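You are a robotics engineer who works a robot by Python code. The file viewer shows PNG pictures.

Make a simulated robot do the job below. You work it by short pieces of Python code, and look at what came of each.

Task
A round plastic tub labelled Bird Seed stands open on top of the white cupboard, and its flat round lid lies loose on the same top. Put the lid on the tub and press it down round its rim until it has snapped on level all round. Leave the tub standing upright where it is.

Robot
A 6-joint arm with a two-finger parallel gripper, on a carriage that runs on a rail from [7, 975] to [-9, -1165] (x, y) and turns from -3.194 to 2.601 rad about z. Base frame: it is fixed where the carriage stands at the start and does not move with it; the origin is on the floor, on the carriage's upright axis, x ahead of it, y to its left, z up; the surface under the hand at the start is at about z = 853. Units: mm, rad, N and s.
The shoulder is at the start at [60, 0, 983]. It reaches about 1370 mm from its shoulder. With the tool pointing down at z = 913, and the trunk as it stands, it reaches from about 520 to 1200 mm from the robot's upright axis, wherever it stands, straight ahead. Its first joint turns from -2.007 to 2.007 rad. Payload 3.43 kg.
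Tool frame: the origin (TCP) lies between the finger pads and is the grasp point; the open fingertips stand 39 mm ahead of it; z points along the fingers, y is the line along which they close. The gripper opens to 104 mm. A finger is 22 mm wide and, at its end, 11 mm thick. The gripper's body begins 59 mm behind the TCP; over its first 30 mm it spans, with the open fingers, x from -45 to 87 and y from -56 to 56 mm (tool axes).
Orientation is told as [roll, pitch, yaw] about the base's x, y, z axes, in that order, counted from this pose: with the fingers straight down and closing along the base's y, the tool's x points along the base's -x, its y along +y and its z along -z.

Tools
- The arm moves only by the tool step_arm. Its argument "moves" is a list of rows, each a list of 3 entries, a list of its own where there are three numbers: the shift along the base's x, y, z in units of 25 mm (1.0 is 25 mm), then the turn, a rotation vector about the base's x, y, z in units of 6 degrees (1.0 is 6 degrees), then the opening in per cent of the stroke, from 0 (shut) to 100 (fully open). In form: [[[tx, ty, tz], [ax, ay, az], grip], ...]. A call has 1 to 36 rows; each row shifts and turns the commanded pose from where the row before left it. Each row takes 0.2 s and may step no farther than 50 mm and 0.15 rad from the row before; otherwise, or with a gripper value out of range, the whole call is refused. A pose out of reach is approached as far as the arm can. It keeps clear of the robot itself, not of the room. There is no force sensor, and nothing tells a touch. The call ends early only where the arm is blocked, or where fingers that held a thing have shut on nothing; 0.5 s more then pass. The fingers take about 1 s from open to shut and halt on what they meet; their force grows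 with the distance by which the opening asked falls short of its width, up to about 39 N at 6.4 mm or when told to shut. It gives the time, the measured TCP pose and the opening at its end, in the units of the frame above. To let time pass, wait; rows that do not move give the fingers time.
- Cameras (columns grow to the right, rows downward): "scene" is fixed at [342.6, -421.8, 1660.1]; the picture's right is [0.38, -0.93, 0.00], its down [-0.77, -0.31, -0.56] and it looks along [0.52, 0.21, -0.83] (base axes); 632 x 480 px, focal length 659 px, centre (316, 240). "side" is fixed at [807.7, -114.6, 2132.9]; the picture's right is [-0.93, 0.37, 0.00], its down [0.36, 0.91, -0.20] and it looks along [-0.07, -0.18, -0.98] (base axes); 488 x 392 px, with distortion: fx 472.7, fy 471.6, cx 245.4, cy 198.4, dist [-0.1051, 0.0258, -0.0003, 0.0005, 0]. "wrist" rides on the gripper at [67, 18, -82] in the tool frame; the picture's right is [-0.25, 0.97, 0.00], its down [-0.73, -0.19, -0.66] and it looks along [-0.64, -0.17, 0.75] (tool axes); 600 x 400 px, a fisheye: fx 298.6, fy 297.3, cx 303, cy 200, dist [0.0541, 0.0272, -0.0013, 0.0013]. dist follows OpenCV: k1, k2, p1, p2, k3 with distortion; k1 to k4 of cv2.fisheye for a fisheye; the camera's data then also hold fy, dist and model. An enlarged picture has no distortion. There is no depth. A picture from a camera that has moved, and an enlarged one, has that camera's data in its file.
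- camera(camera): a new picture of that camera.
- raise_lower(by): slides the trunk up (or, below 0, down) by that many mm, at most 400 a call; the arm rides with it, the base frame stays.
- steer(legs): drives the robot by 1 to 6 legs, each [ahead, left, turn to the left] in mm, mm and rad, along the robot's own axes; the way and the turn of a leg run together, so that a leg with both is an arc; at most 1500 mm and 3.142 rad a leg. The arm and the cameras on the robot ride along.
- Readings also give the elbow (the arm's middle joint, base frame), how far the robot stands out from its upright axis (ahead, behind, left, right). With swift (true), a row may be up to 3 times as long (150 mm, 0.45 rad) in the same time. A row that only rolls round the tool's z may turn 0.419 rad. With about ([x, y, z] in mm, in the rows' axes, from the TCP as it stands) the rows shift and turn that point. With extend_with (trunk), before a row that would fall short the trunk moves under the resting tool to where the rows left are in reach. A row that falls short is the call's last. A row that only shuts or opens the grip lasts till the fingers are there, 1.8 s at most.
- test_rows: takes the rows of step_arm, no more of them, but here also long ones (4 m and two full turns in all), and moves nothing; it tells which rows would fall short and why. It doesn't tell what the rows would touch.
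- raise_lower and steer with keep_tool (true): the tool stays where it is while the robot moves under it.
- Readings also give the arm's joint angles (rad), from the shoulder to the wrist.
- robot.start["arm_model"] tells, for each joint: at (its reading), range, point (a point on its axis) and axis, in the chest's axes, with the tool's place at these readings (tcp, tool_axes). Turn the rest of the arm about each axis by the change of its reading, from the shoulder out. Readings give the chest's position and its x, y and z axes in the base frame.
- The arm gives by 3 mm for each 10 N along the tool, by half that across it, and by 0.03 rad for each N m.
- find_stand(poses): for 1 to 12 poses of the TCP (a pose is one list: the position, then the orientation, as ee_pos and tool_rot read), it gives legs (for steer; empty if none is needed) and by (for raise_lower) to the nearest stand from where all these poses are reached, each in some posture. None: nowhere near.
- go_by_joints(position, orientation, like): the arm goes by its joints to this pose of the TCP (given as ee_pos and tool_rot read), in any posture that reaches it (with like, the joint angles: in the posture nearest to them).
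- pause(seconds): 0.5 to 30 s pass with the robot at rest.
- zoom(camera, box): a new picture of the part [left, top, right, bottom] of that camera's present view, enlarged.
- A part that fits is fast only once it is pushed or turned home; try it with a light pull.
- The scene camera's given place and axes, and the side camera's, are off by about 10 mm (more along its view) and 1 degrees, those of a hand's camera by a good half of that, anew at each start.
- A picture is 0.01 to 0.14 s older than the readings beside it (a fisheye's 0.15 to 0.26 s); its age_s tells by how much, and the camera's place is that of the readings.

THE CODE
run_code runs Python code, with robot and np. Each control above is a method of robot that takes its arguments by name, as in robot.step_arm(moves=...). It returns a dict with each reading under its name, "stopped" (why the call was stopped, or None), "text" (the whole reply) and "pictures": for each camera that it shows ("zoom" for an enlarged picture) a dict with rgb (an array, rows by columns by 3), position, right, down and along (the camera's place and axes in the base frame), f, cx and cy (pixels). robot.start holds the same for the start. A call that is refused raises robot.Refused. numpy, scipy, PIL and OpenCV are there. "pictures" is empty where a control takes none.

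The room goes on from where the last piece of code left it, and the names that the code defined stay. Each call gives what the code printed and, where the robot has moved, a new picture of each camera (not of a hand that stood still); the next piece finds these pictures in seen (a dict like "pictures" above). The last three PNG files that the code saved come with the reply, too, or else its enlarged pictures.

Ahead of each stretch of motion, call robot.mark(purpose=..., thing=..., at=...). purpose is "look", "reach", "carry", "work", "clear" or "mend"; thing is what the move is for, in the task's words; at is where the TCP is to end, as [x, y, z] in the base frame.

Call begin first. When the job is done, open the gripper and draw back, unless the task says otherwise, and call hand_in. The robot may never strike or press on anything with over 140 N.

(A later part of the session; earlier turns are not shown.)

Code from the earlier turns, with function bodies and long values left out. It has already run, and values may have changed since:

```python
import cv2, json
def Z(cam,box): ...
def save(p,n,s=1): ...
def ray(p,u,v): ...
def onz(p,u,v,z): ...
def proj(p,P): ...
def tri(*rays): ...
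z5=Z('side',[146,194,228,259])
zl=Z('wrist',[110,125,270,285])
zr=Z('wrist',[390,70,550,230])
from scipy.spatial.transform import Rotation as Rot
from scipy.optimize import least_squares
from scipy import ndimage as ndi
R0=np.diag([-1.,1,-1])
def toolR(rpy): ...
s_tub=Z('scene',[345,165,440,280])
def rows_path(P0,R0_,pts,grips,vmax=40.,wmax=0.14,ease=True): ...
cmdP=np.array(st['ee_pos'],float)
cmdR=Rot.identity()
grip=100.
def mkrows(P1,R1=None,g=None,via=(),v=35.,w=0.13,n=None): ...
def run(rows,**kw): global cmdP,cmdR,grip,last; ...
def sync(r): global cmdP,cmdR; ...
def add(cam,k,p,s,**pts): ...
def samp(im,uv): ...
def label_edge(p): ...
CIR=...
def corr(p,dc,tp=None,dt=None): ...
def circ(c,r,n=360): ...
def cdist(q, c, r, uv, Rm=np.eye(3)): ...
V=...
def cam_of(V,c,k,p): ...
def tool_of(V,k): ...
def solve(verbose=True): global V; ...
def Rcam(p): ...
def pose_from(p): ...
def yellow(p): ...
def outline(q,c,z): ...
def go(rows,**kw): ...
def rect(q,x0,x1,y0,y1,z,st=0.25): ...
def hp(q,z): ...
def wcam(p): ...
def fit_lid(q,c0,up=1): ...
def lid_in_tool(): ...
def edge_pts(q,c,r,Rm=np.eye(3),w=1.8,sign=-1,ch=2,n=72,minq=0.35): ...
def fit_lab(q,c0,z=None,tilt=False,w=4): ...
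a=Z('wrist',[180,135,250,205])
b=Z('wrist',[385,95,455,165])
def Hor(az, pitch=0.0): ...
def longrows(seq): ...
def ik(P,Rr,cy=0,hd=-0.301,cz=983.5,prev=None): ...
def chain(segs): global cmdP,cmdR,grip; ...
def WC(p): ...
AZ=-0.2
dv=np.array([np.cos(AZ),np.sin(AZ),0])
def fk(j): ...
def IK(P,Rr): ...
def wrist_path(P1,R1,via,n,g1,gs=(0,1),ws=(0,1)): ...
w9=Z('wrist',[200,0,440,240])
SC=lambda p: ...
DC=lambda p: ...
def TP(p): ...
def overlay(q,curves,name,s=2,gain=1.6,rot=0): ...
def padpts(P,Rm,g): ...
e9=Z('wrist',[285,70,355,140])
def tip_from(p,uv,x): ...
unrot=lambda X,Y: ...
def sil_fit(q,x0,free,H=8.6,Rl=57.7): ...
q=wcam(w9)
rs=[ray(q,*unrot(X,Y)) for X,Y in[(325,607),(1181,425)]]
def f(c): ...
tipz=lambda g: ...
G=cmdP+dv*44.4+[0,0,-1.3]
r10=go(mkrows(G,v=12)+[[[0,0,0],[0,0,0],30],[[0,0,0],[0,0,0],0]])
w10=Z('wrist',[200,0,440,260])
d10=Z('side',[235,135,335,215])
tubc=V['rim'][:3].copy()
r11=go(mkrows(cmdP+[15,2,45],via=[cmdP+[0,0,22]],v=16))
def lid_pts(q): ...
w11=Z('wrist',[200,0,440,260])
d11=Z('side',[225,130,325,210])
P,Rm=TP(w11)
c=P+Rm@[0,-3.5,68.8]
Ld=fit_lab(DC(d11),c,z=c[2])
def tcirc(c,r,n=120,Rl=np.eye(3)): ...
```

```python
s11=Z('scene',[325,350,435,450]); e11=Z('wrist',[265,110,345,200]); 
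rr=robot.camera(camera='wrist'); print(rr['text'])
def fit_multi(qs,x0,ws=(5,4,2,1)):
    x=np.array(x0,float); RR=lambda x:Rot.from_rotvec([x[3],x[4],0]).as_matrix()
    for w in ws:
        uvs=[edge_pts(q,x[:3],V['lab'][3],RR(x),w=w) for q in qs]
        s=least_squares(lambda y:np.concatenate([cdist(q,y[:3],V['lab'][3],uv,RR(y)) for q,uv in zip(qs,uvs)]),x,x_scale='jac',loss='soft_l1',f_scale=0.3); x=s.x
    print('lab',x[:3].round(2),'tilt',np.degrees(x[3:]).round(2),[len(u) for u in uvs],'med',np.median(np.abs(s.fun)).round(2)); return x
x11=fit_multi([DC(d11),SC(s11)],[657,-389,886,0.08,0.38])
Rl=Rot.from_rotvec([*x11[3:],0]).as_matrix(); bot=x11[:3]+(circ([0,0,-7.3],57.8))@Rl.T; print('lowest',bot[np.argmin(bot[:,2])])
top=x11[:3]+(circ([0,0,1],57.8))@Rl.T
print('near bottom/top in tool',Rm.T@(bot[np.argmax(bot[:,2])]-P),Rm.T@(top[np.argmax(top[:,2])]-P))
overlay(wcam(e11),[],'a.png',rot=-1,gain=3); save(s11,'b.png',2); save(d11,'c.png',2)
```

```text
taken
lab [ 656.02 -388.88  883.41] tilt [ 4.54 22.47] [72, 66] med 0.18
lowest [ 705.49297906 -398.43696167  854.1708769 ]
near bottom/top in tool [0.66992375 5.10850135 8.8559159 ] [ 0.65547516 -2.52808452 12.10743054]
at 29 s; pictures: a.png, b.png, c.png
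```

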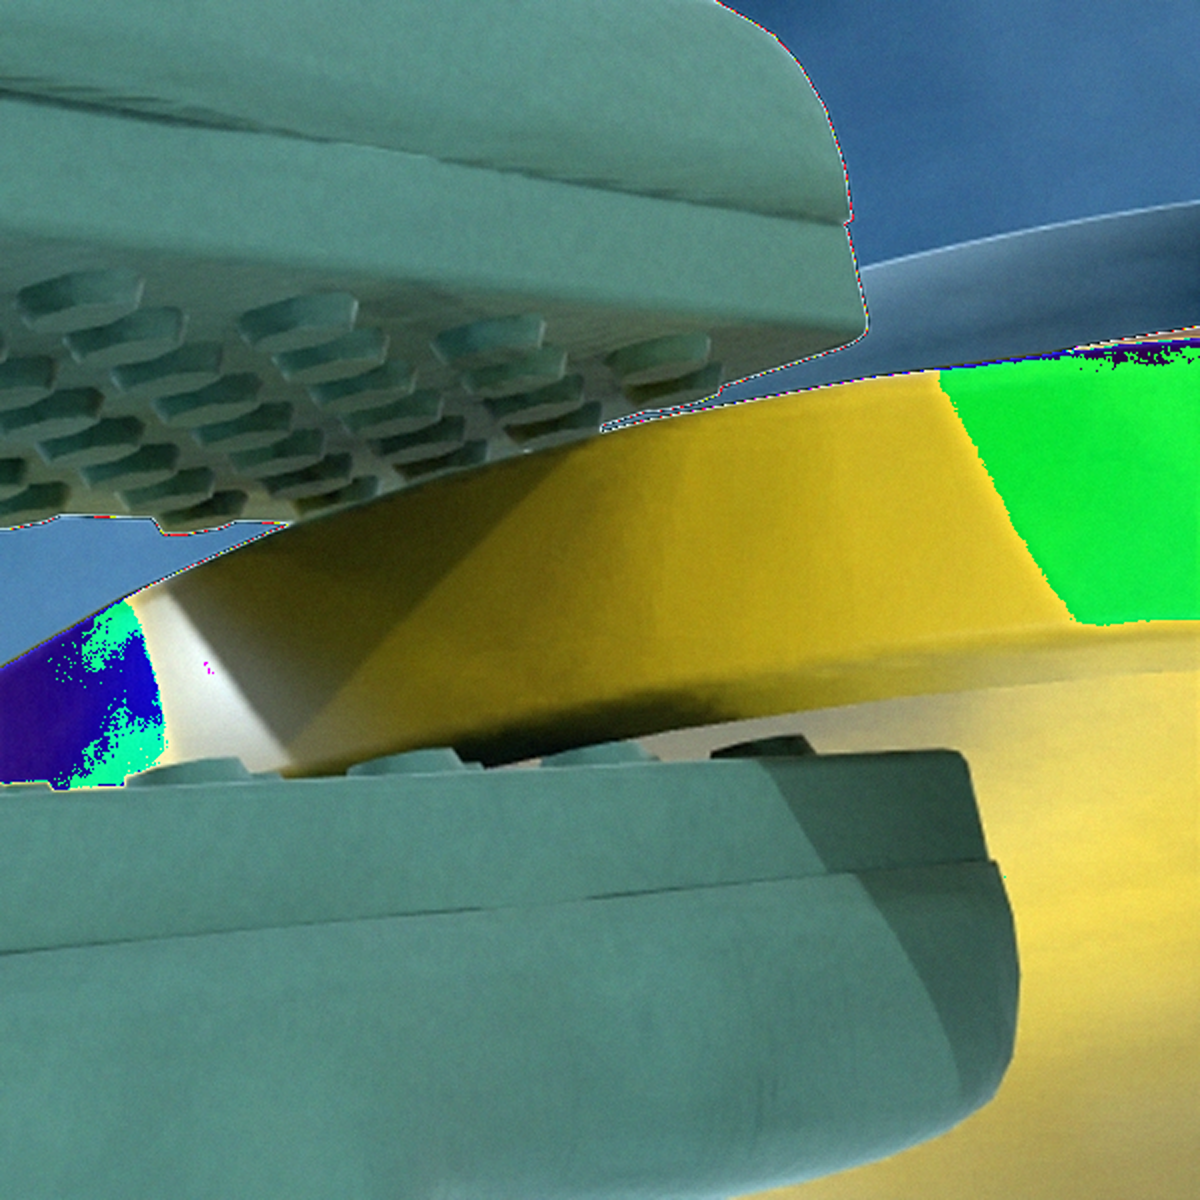

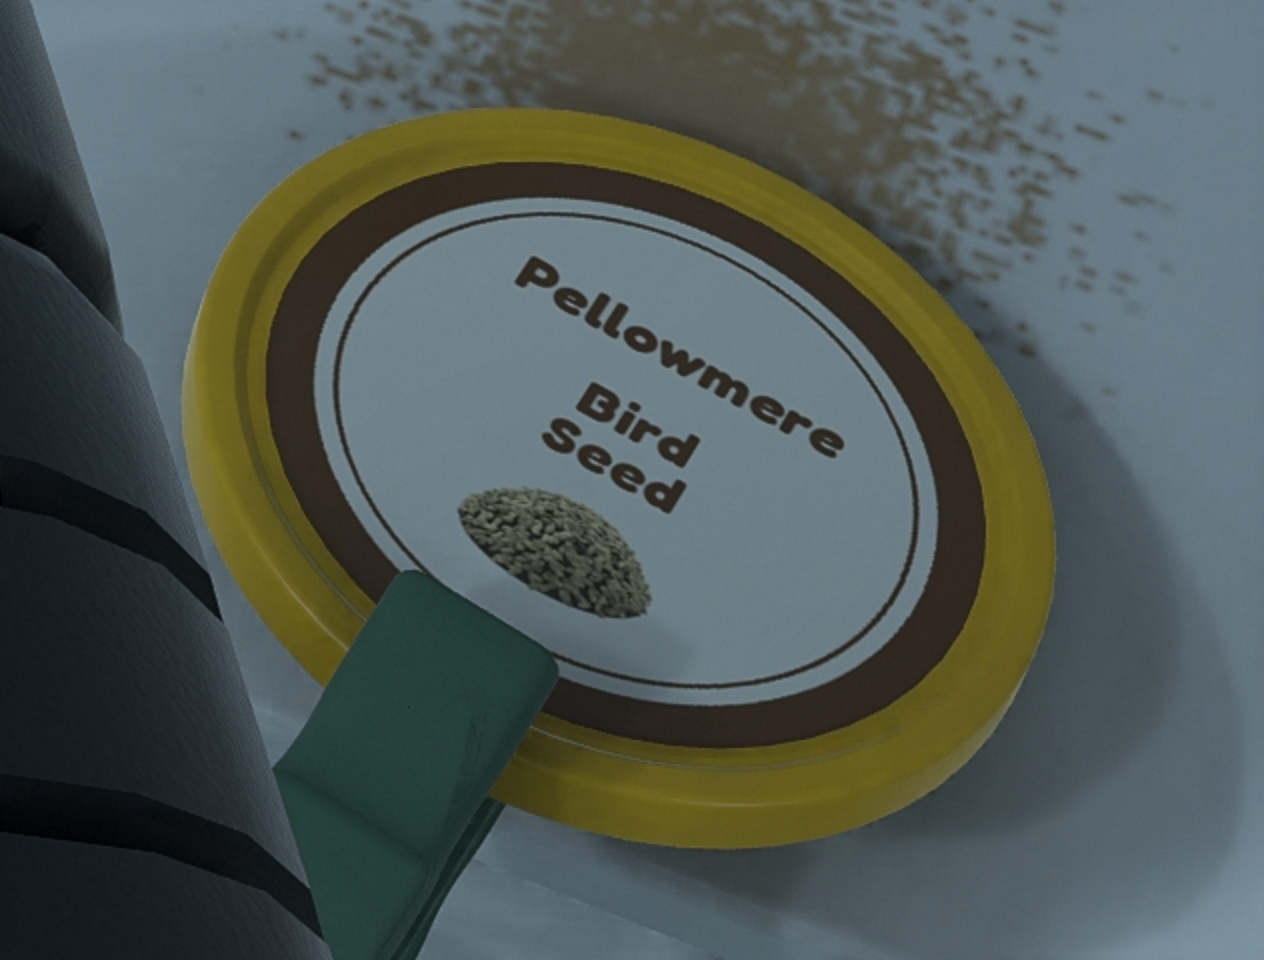

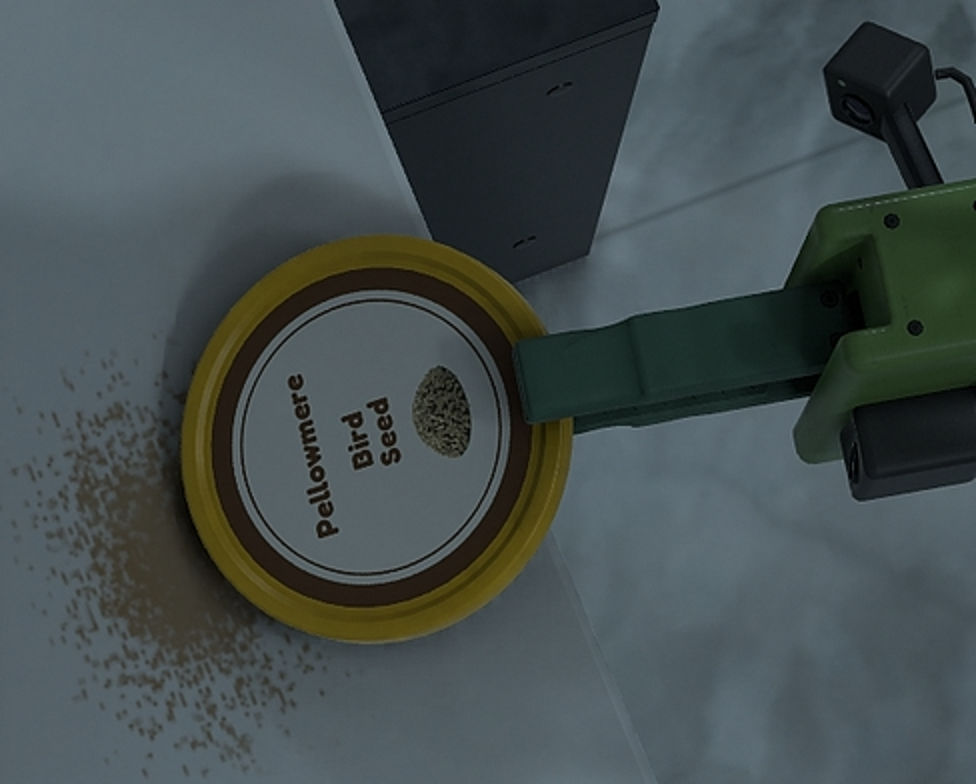

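```python
print(grip); print(r10['text']); print(r11['text'])
rp=robot.pause(seconds=0.5); print(rp['text'])
e12=Z('wrist',[265,110,345,200]); overlay(wcam(e12),[],'a.png',rot=-1,gain=2.5)
for r in (r10,r11): print(list(r['pictures']))
```

```text
0.0
t: 27.5
ee_pos: [575.6, -375.6, 856.9]
tool_rot: [-1.577, -0.001, 1.374]
grip_width: 9.6
joint angles: [0.11, 1.004, 0.0, 2.368, -0.752, -1.745, -1.726]
elbow: [398.6, -383.4, 1311.6]
joints allow a turn about the tool's z of: [4.712, -1.222]
trunk travel left (down, up): [-598.0, 392.0]
robot x, y, heading: [1.3, 150.1, -0.824]
stands out: [1219.0, 862.0, 820.0, 1155.0]
chest position: [1.9, 150.4, 983.5]
chest axes: [[0.6786, -0.7345, 0.0], [0.7345, 0.6786, 0.0], [0.0, 0.0, 1.0]]
t: 29.0
ee_pos: [592.4, -375.6, 902.8]
tool_rot: [-1.575, -0.001, 1.374]
grip_width: 10.8
joint angles: [0.087, 0.922, 0.0, 2.37, -0.721, -1.688, -1.669]
elbow: [396.9, -350.4, 1361.4]
joints allow a turn about the tool's z of: [4.538, -1.222]
trunk travel left (down, up): [-598.0, 392.0]
robot x, y, heading: [1.3, 150.1, -0.824]
stands out: [1219.0, 862.0, 820.0, 1155.0]
chest position: [1.9, 150.3, 983.5]
chest axes: [[0.6785, -0.7346, 0.0], [0.7346, 0.6785, 0.0001], [0.0, -0.0001, 1.0]]
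t: 29.5
ee_pos: [592.3, -375.5, 902.8]
tool_rot: [-1.575, -0.001, 1.374]
grip_width: 10.8
joint angles: [0.087, 0.922, 0.0, 2.37, -0.721, -1.688, -1.669]
elbow: [396.9, -350.4, 1361.4]
trunk travel left (down, up): [-598.0, 392.0]
robot x, y, heading: [1.3, 150.1, -0.824]
stands out: [1219.0, 862.0, 820.0, 1155.0]
chest position: [2.0, 150.3, 983.5]
chest axes: [[0.6786, -0.7345, 0.0], [0.7345, 0.6786, 0.0], [0.0, 0.0, 1.0]]
[]
[]
at 29 s; pictures: scene, wrist, side, a.png
```

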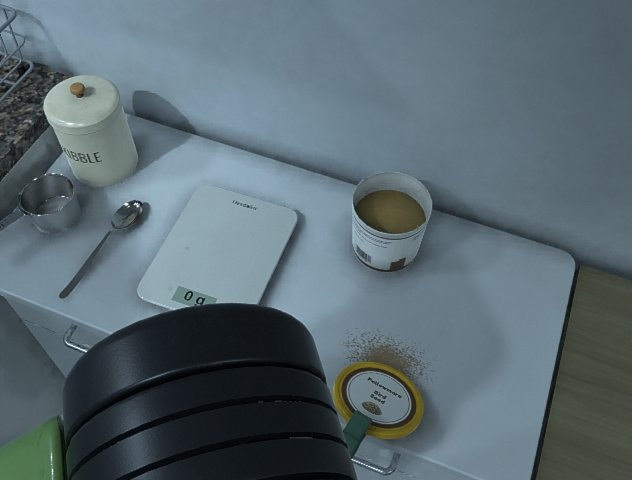

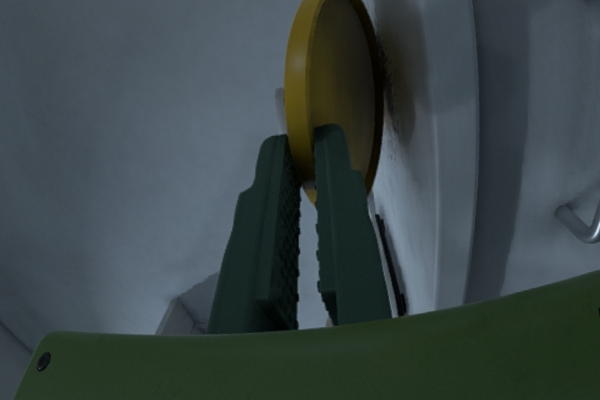

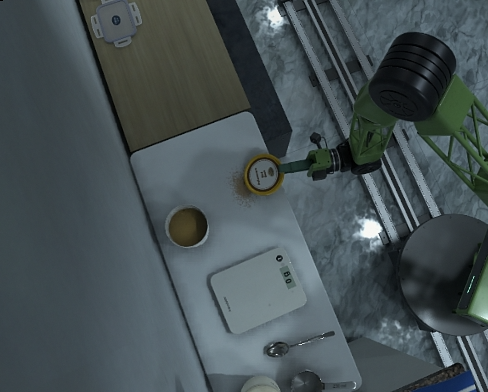

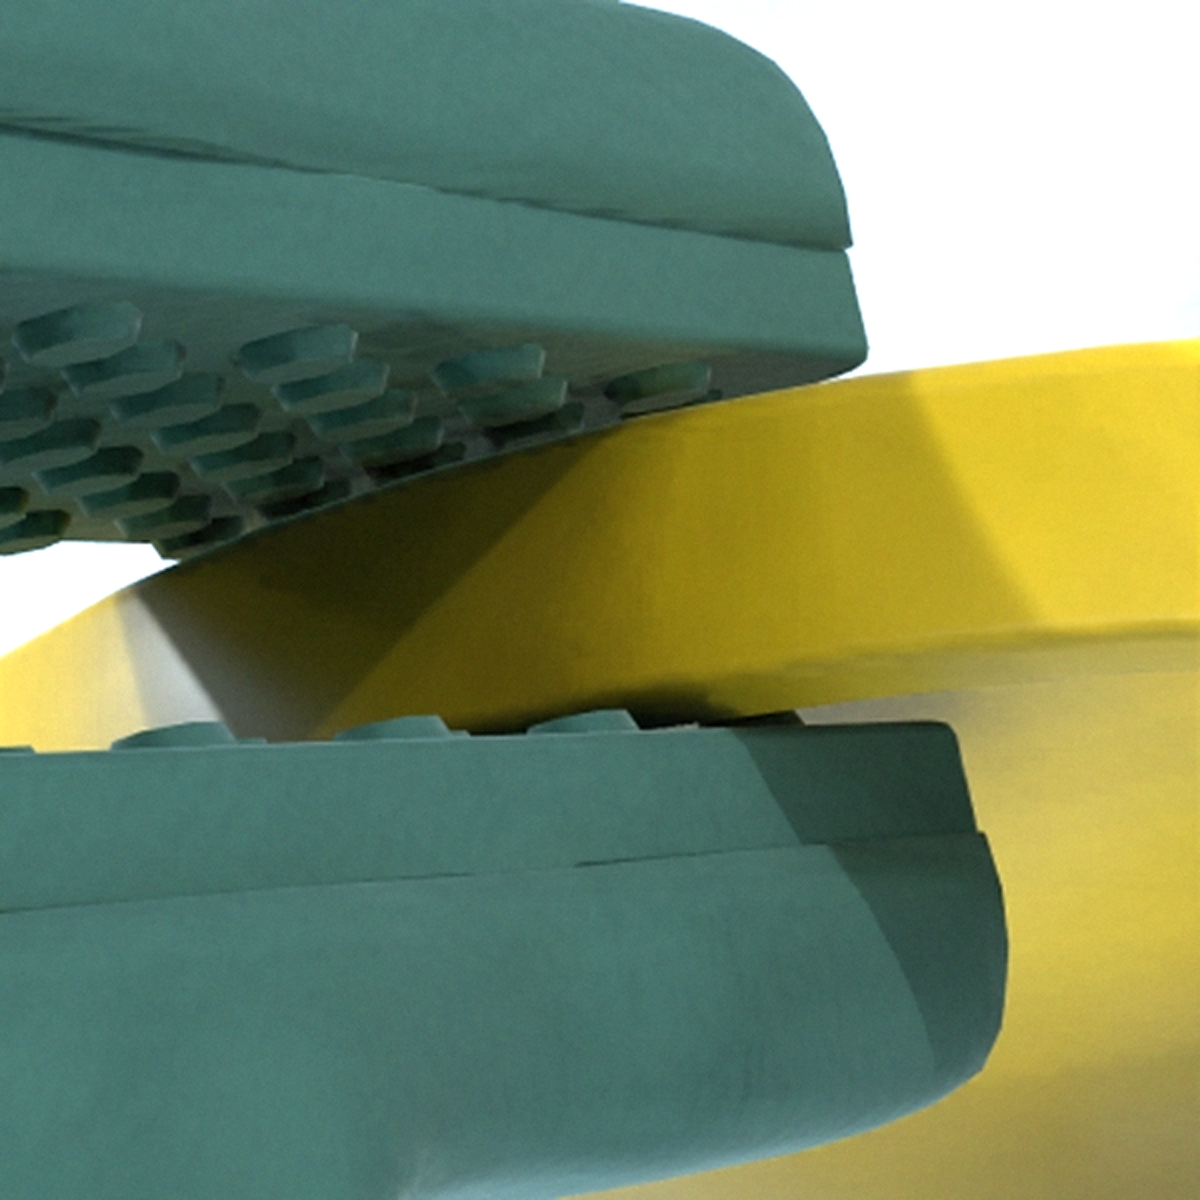

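```python
import time
print('e11',tip_from(e11,unrot(870,338),10.84),tip_from(e11,unrot(965,750),10.84))
print('e12',tip_from(e12,unrot(870,363),10.84),tip_from(e12,unrot(955,722),10.84))
print('w10',tip_from(w10,unrot(512,446),10.84),tip_from(w10,unrot(540,558),10.84))
ims=[]
for i in range(6):
    if i%2: time.sleep(0.23)
    r=robot.zoom(camera='wrist',box=[265,110,345,200]); p=r['pictures']['zoom']; ims.append(np.rot90(p['rgb'],-1)[100:450]); print(p['age_s'],p['position'])
save(np.clip(np.vstack([np.hstack(ims[i:i+2]) for i in(0,2,4)])*2.2,0,255).astype(np.uint8),'a.png')
x12=fit_multi([DC(Z('side',[225,130,325,210])),SC(Z('scene',[325,350,435,450]))],x11)
Rl=Rot.from_rotvec([*x12[3:],0]).as_matrix(); bot=x12[:3]+(circ([0,0,-7.3],57.8))@Rl.T; print('lowest',bot[np.argmin(bot[:,2])])
```

```text
e11 [10.84 -5.94 21.61] [10.84  6.32 21.73]
e12 [10.84 -5.17 21.27] [10.84  5.5  21.51]
w10 [10.84 -5.48 21.03] [10.84  5.54 21.57]
0.221 [ 498.4 -425.8  885.8]
0.221 [ 498.4 -425.8  885.8]
0.221 [ 498.4 -425.8  885.8]
0.221 [ 498.4 -425.8  885.8]
0.221 [ 498.4 -425.8  885.8]
0.221 [ 498.4 -425.8  885.8]
lab [ 654.94 -388.7   883.75] tilt [ 4.71 22.51] [72, 66] med 0.15
lowest [ 704.19005954 -399.18713194  854.450056  ]
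at 29 s; pictures: a.png
```

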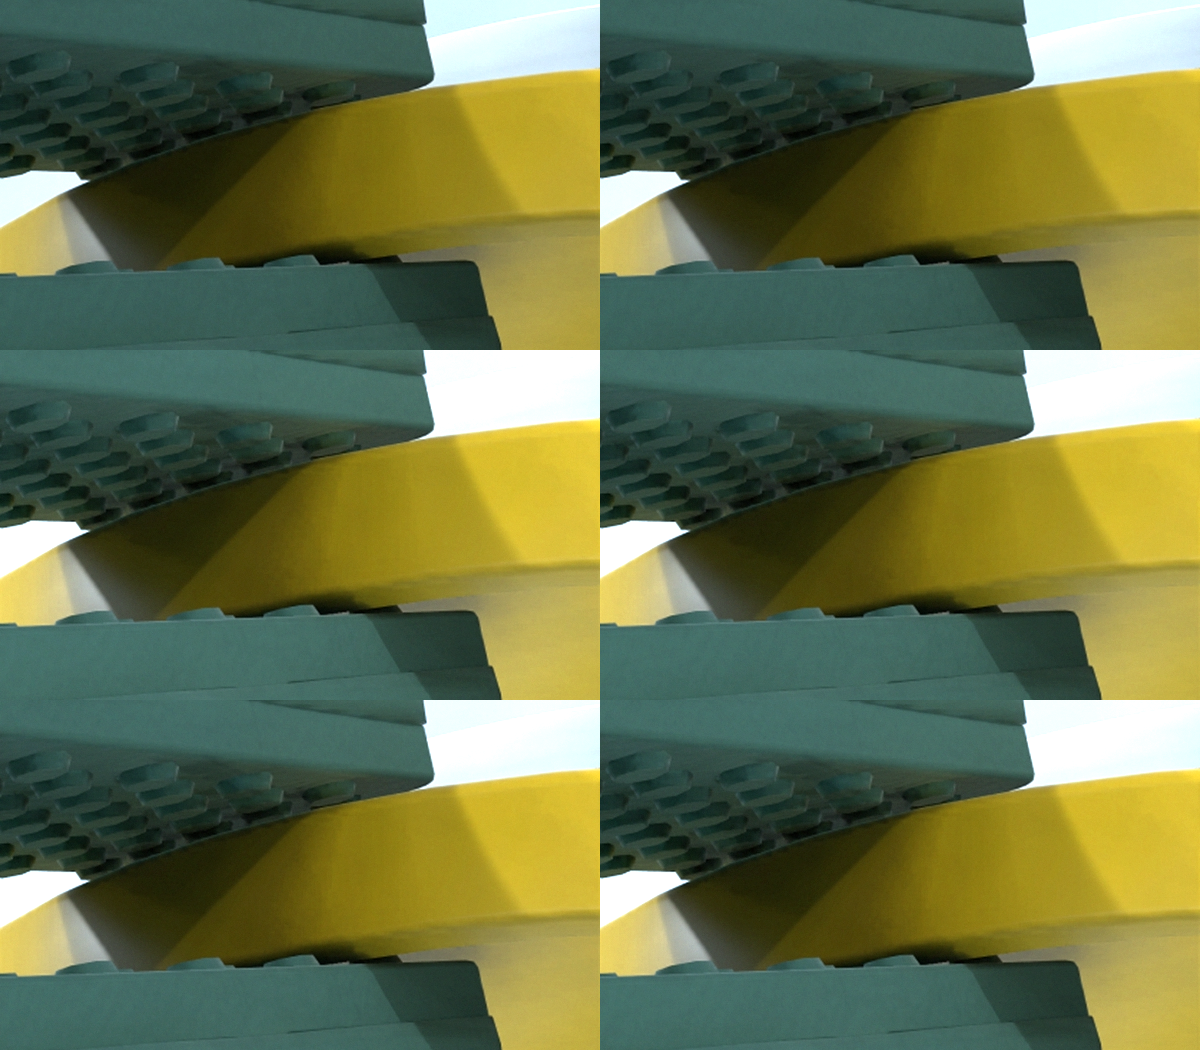

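```python
def gap(p):
    g=lambda q:cv2.GaussianBlur(np.log(q['rgb'][...,1].astype(np.float32)+5),(0,0),1)
    A=np.rot90(g(e12),-1).copy(); Bm=np.rot90(g(p),-1).copy(); out=[]
    for (y0,y1,x0,x1) in[(60,170,300,450),(380,540,400,520)]:
        m=cv2.matchTemplate(Bm,A[y0:y1,x0:x1],cv2.TM_CCOEFF_NORMED); _,_,_,l=cv2.minMaxLoc(m); out.append(l[1]-y0)
    return 9.07+(out[1]-out[0])*0.06
for i in range(3):
    rp=robot.pause(seconds=0.5); p=Z('wrist',[265,110,345,200]); print(rp['t'],rp['grip_width'],rp['ee_pos'],'gap',round(gap(p),2))
    x12=fit_multi([DC(Z('side',[225,130,325,210])),SC(Z('scene',[325,350,435,450]))],x12)
overlay(wcam(p),[],'a.png',rot=-1,gain=2.2,s=1.5)
```

```text
30.0 10.8 [592.3, -375.5, 902.8] gap 8.89
lab [ 654.94 -388.7   883.75] tilt [ 4.71 22.51] [72, 66] med 0.16
30.5 10.8 [592.3, -375.5, 902.8] gap 8.89
lab [ 654.93 -388.7   883.75] tilt [ 4.71 22.51] [72, 66] med 0.17
31.0 10.8 [592.3, -375.5, 902.8] gap 8.89
lab [ 654.94 -388.71  883.76] tilt [ 4.71 22.5 ] [72, 66] med 0.16
at 31 s; pictures: scene, wrist, side, a.png
```

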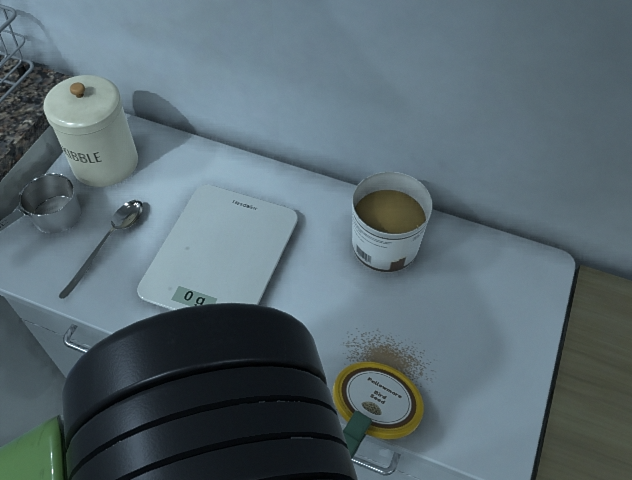

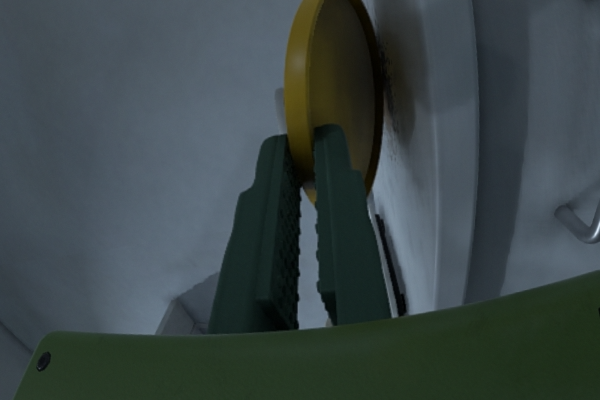

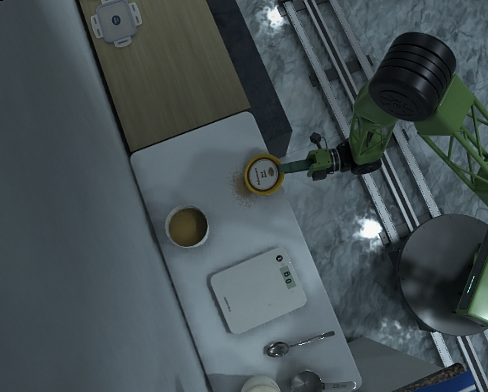

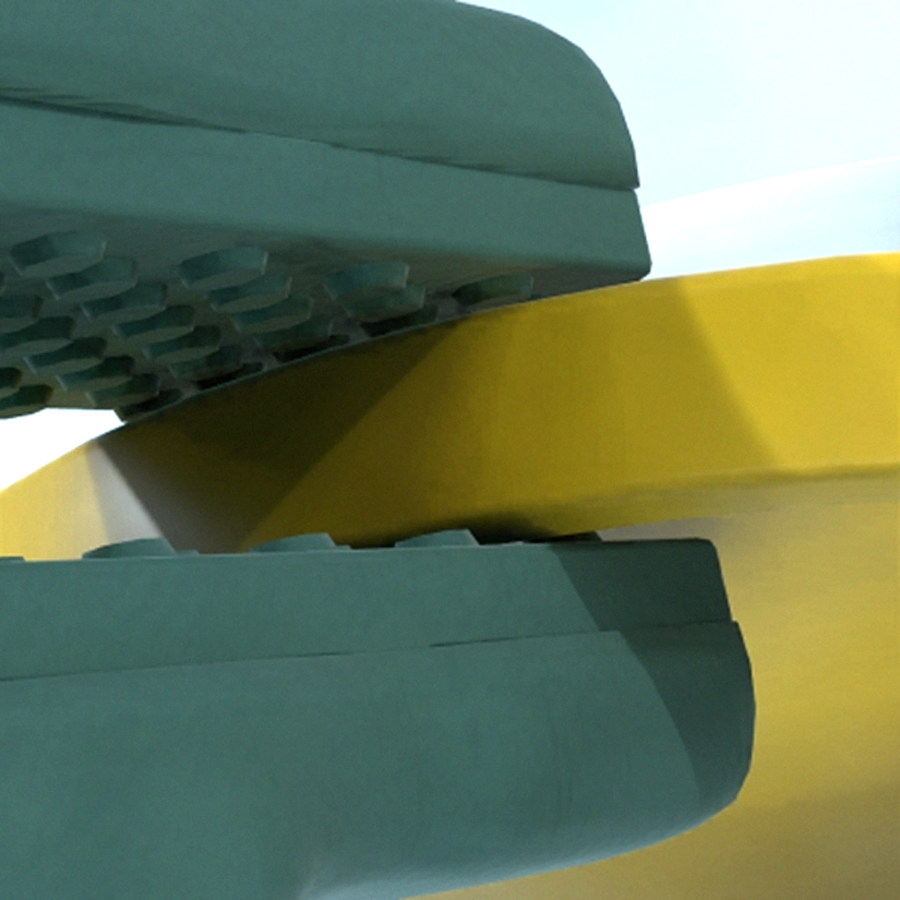

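```python
r13=go(mkrows(cmdP+[3,1,12],n=2))
x13=fit_multi([DC(Z('side',[225,130,325,210])),SC(Z('scene',[325,345,435,445]))],x12+[3,1,10,0,0])
Rl=Rot.from_rotvec([*x13[3:],0]).as_matrix(); bot=x13[:3]+(circ([0,0,-7.3],57.8))@Rl.T; print('lowest',bot[np.argmin(bot[:,2])])
p=Z('wrist',[265,110,345,200]); print('gap',round(gap(p),2),TP(p)[0])
```

```text
t 31.9 cmd [ 595.4 -373.2  914.2] ee [595.9, -374.3, 914.3] [-1.575, -0.001, 1.374] grip 10.8 stopped None
lab [ 658.12 -387.49  896.03] tilt [ 4.71 22.52] [72, 66] med 0.19
lowest [ 707.36751021 -397.98146426  866.71674851]
gap 8.89 [ 594.6490592  -372.85061518  916.22166355]
at 32 s; pictures: scene, wrist, side, 145_zoom.png, 146_zoom.png, 147_zoom.png
```

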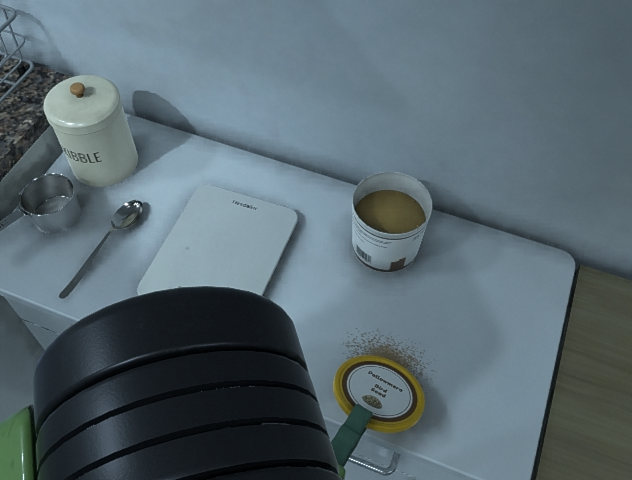

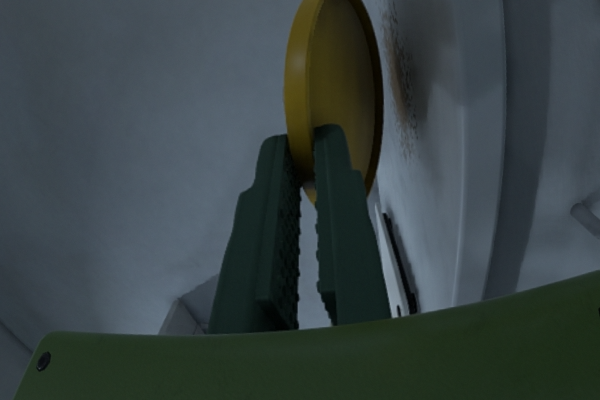

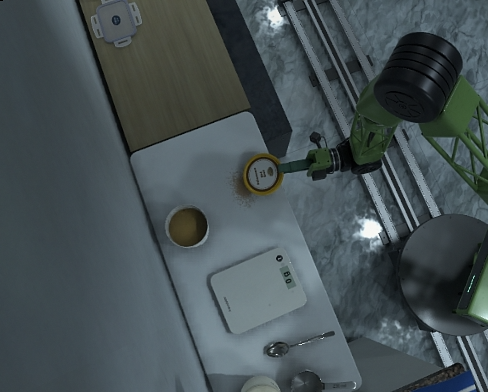

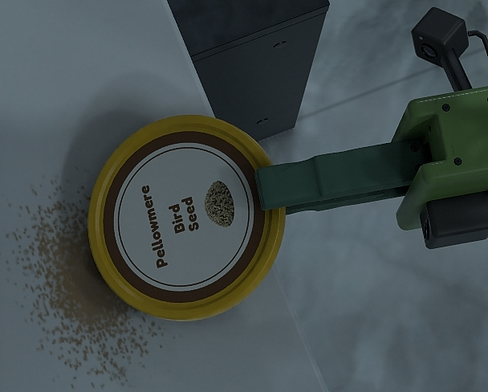

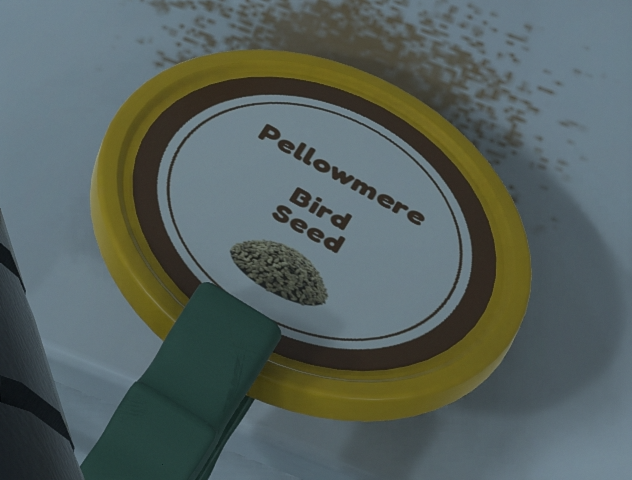

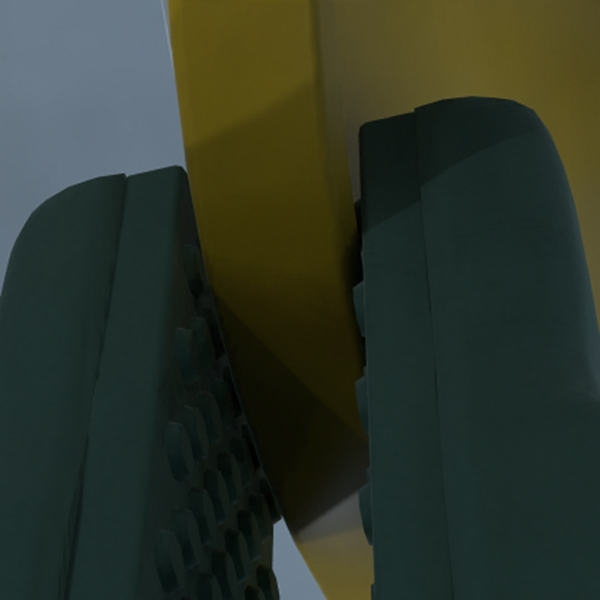

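```python
rel=cmdR.inv().apply(x13[:3]-cmdP); relR=cmdR.inv()*Rot.from_rotvec([*x13[3:],0])
RP=Hor(AZ,np.radians(-8))
hov=tubc+dv*4+[0,0,34]-RP.apply(rel); print(hov)
rows=mkrows(hov,RP,via=[(620,-368,1010),(720,-335,1022)],v=24)
def lidpose(Pc,Rc):
    n=(Rc*relR).apply([0,0,1]); ax=np.cross([0,0,1],n); ax=ax/np.linalg.norm(ax)*np.arccos(n[2]); return np.r_[Pc+Rc.apply(rel),ax[:2]]
def lidcirc(x,n_,r,k=120): return x[:3]+circ([0,0,n_],r,k)@Rot.from_rotvec([x[3],x[4],0]).as_matrix().T
Pq,Rq=cmdP.copy(),cmdR
for t,a_,g in rows:
    Pq=Pq+25*np.array(t); Rq=Rot.from_rotvec(np.radians(6)*np.array(a_))*Rq; bt=lidcirc(lidpose(Pq,Rq),-7.3,57.8)
    dmin=np.linalg.norm(bt[:,None]-circ(tubc,54.4,120)[None],axis=2).min(); assert dmin>8,dmin
    assert bt[:,0].max()<830 or bt[:,2].min()>970
robot.mark(purpose='carry',thing='lid',at=list(map(float,hov-[0,0,19])))
r14=go(rows)
d14=Z('side',[146,190,236,263]); s14=Z('scene',[335,140,455,280]); w14=Z('wrist',[210,0,500,260])
x14=fit_multi([DC(d14),SC(s14)],lidpose(cmdP,cmdR)); print('expected',lidpose(cmdP,cmdR)[:3])
overlay(WC(w14),[(lidcirc(x14,-7.3,57.8),(255,0,0)),(circ(tubc,54.3,120),(0,0,255))],'a.png',rot=-1); save(s14,'b.png',1.5); save(d14,'c.png',2)
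```

```text
[ 833.94459983 -305.98013476 1004.25984658]
t 35.2 cmd [ 833.9 -306.  1004.3] ee [834.0, -304.7, 1004.3] [-1.717, 0.003, 1.371] grip 10.8 stopped None
lab [ 899.18 -318.06  994.73] tilt [ 2.94 14.48] [72, 65] med 0.17
expected [ 898.56915858 -320.63606785  995.21694302]
at 35 s; pictures: scene, wrist, side, a.png, b.png, c.png
```

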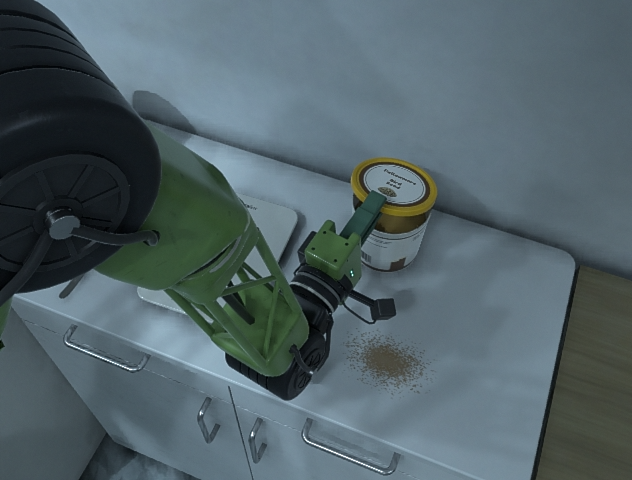

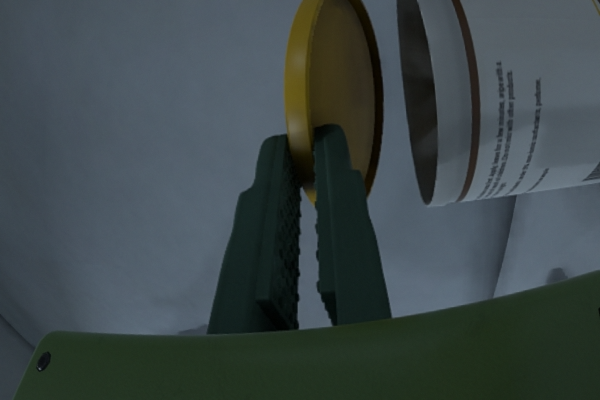

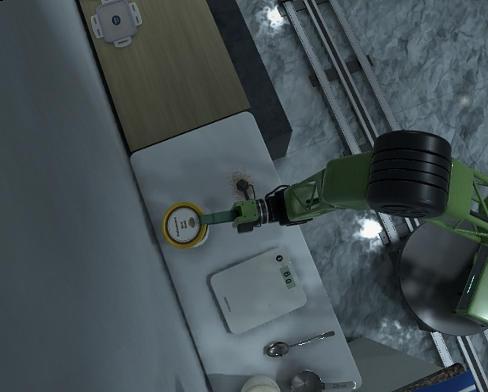

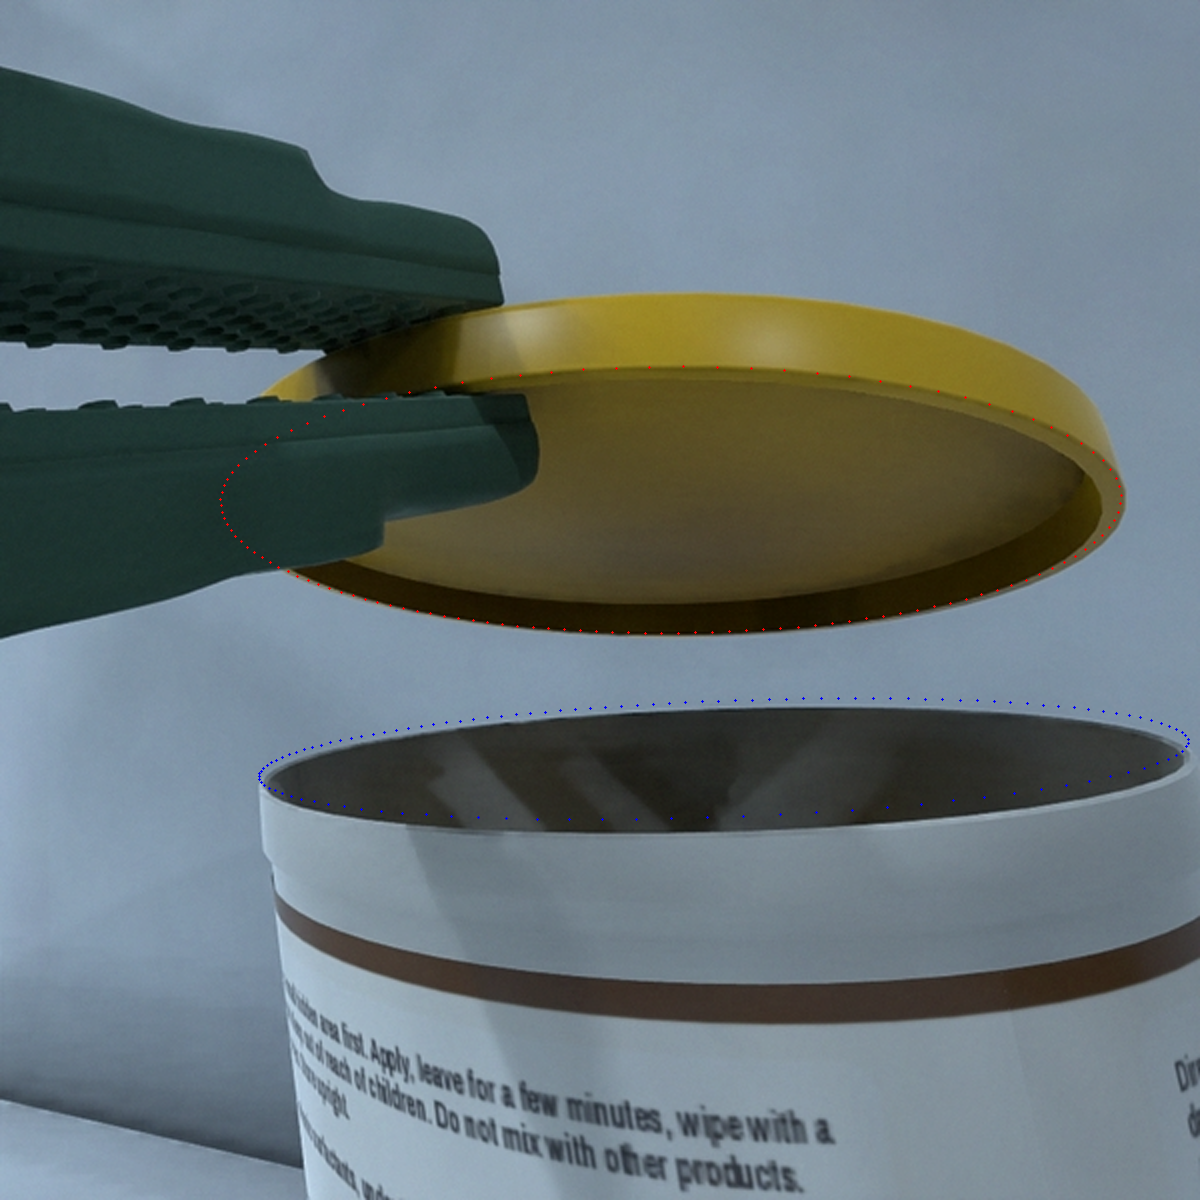

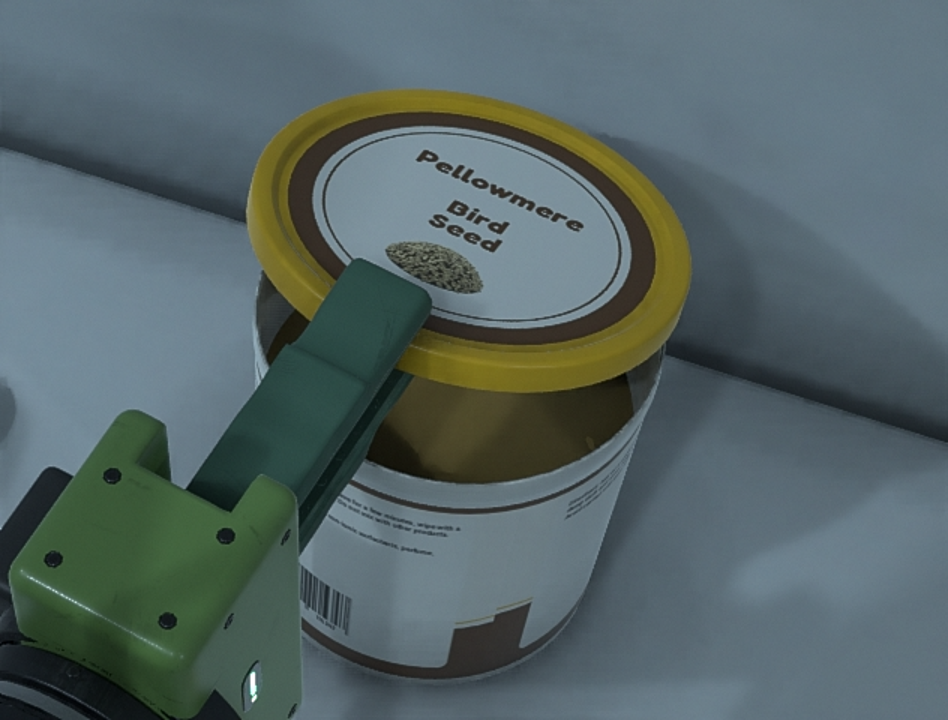

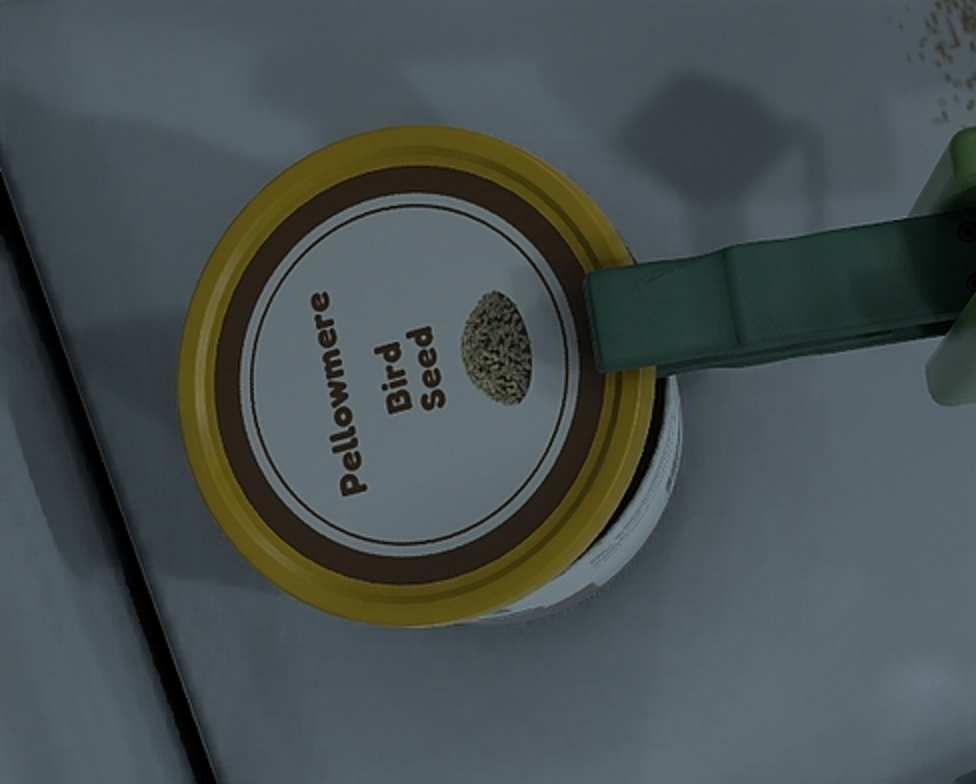

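```python
eA=Z('wrist',[395,0,455,60]); eB=Z('wrist',[400,160,470,220])
rimw=np.array([unrot(*q) for q in[(266,783),(840,708),(500,725),(1100,726),(1191,755),(700,829),(400,823),(1000,808)]])
sets=[(SC(s_tub),CIR[5][4]),(DC(z5),CIR[6][4]),(WC(w14),rimw)]
for idx in([0,1],[0,1,2],[1,2],[2]):
    s=least_squares(lambda y:np.concatenate([cdist(sets[i][0],y[:3],y[3],sets[i][1]) for i in idx]),V['rim']); print(idx,s.x.round(2),np.sqrt((s.fun**2).mean()).round(2))
    if idx==[0,1,2]: rim=s.x
overlay(WC(w14),[(lidcirc(x14,-7.3,55.1),(255,0,0)),(lidcirc(x14,-0.8,55.1),(0,255,0)),(circ(rim[:3],54.7,120),(0,0,255))],'a.png',rot=-1)
overlay(SC(s_tub),[(circ(rim[:3],54.7,120),(255,0,0))],'b.png',gain=1.3)
overlay(DC(z5),[(circ(rim[:3],54.7,120),(255,0,0))],'c.png',s=2.5)
```

```text
[0, 1] [ 894.55 -319.66  961.42   54.17] 0.81
[0, 1, 2] [ 895.34 -319.7   960.05   54.21] 1.31
[1, 2] [ 894.82 -320.1   960.04   53.85] 1.15
[2] [9065.93 1412.06  -65.27 3046.25] 1.32
at 35 s; pictures: a.png, b.png, c.png
```

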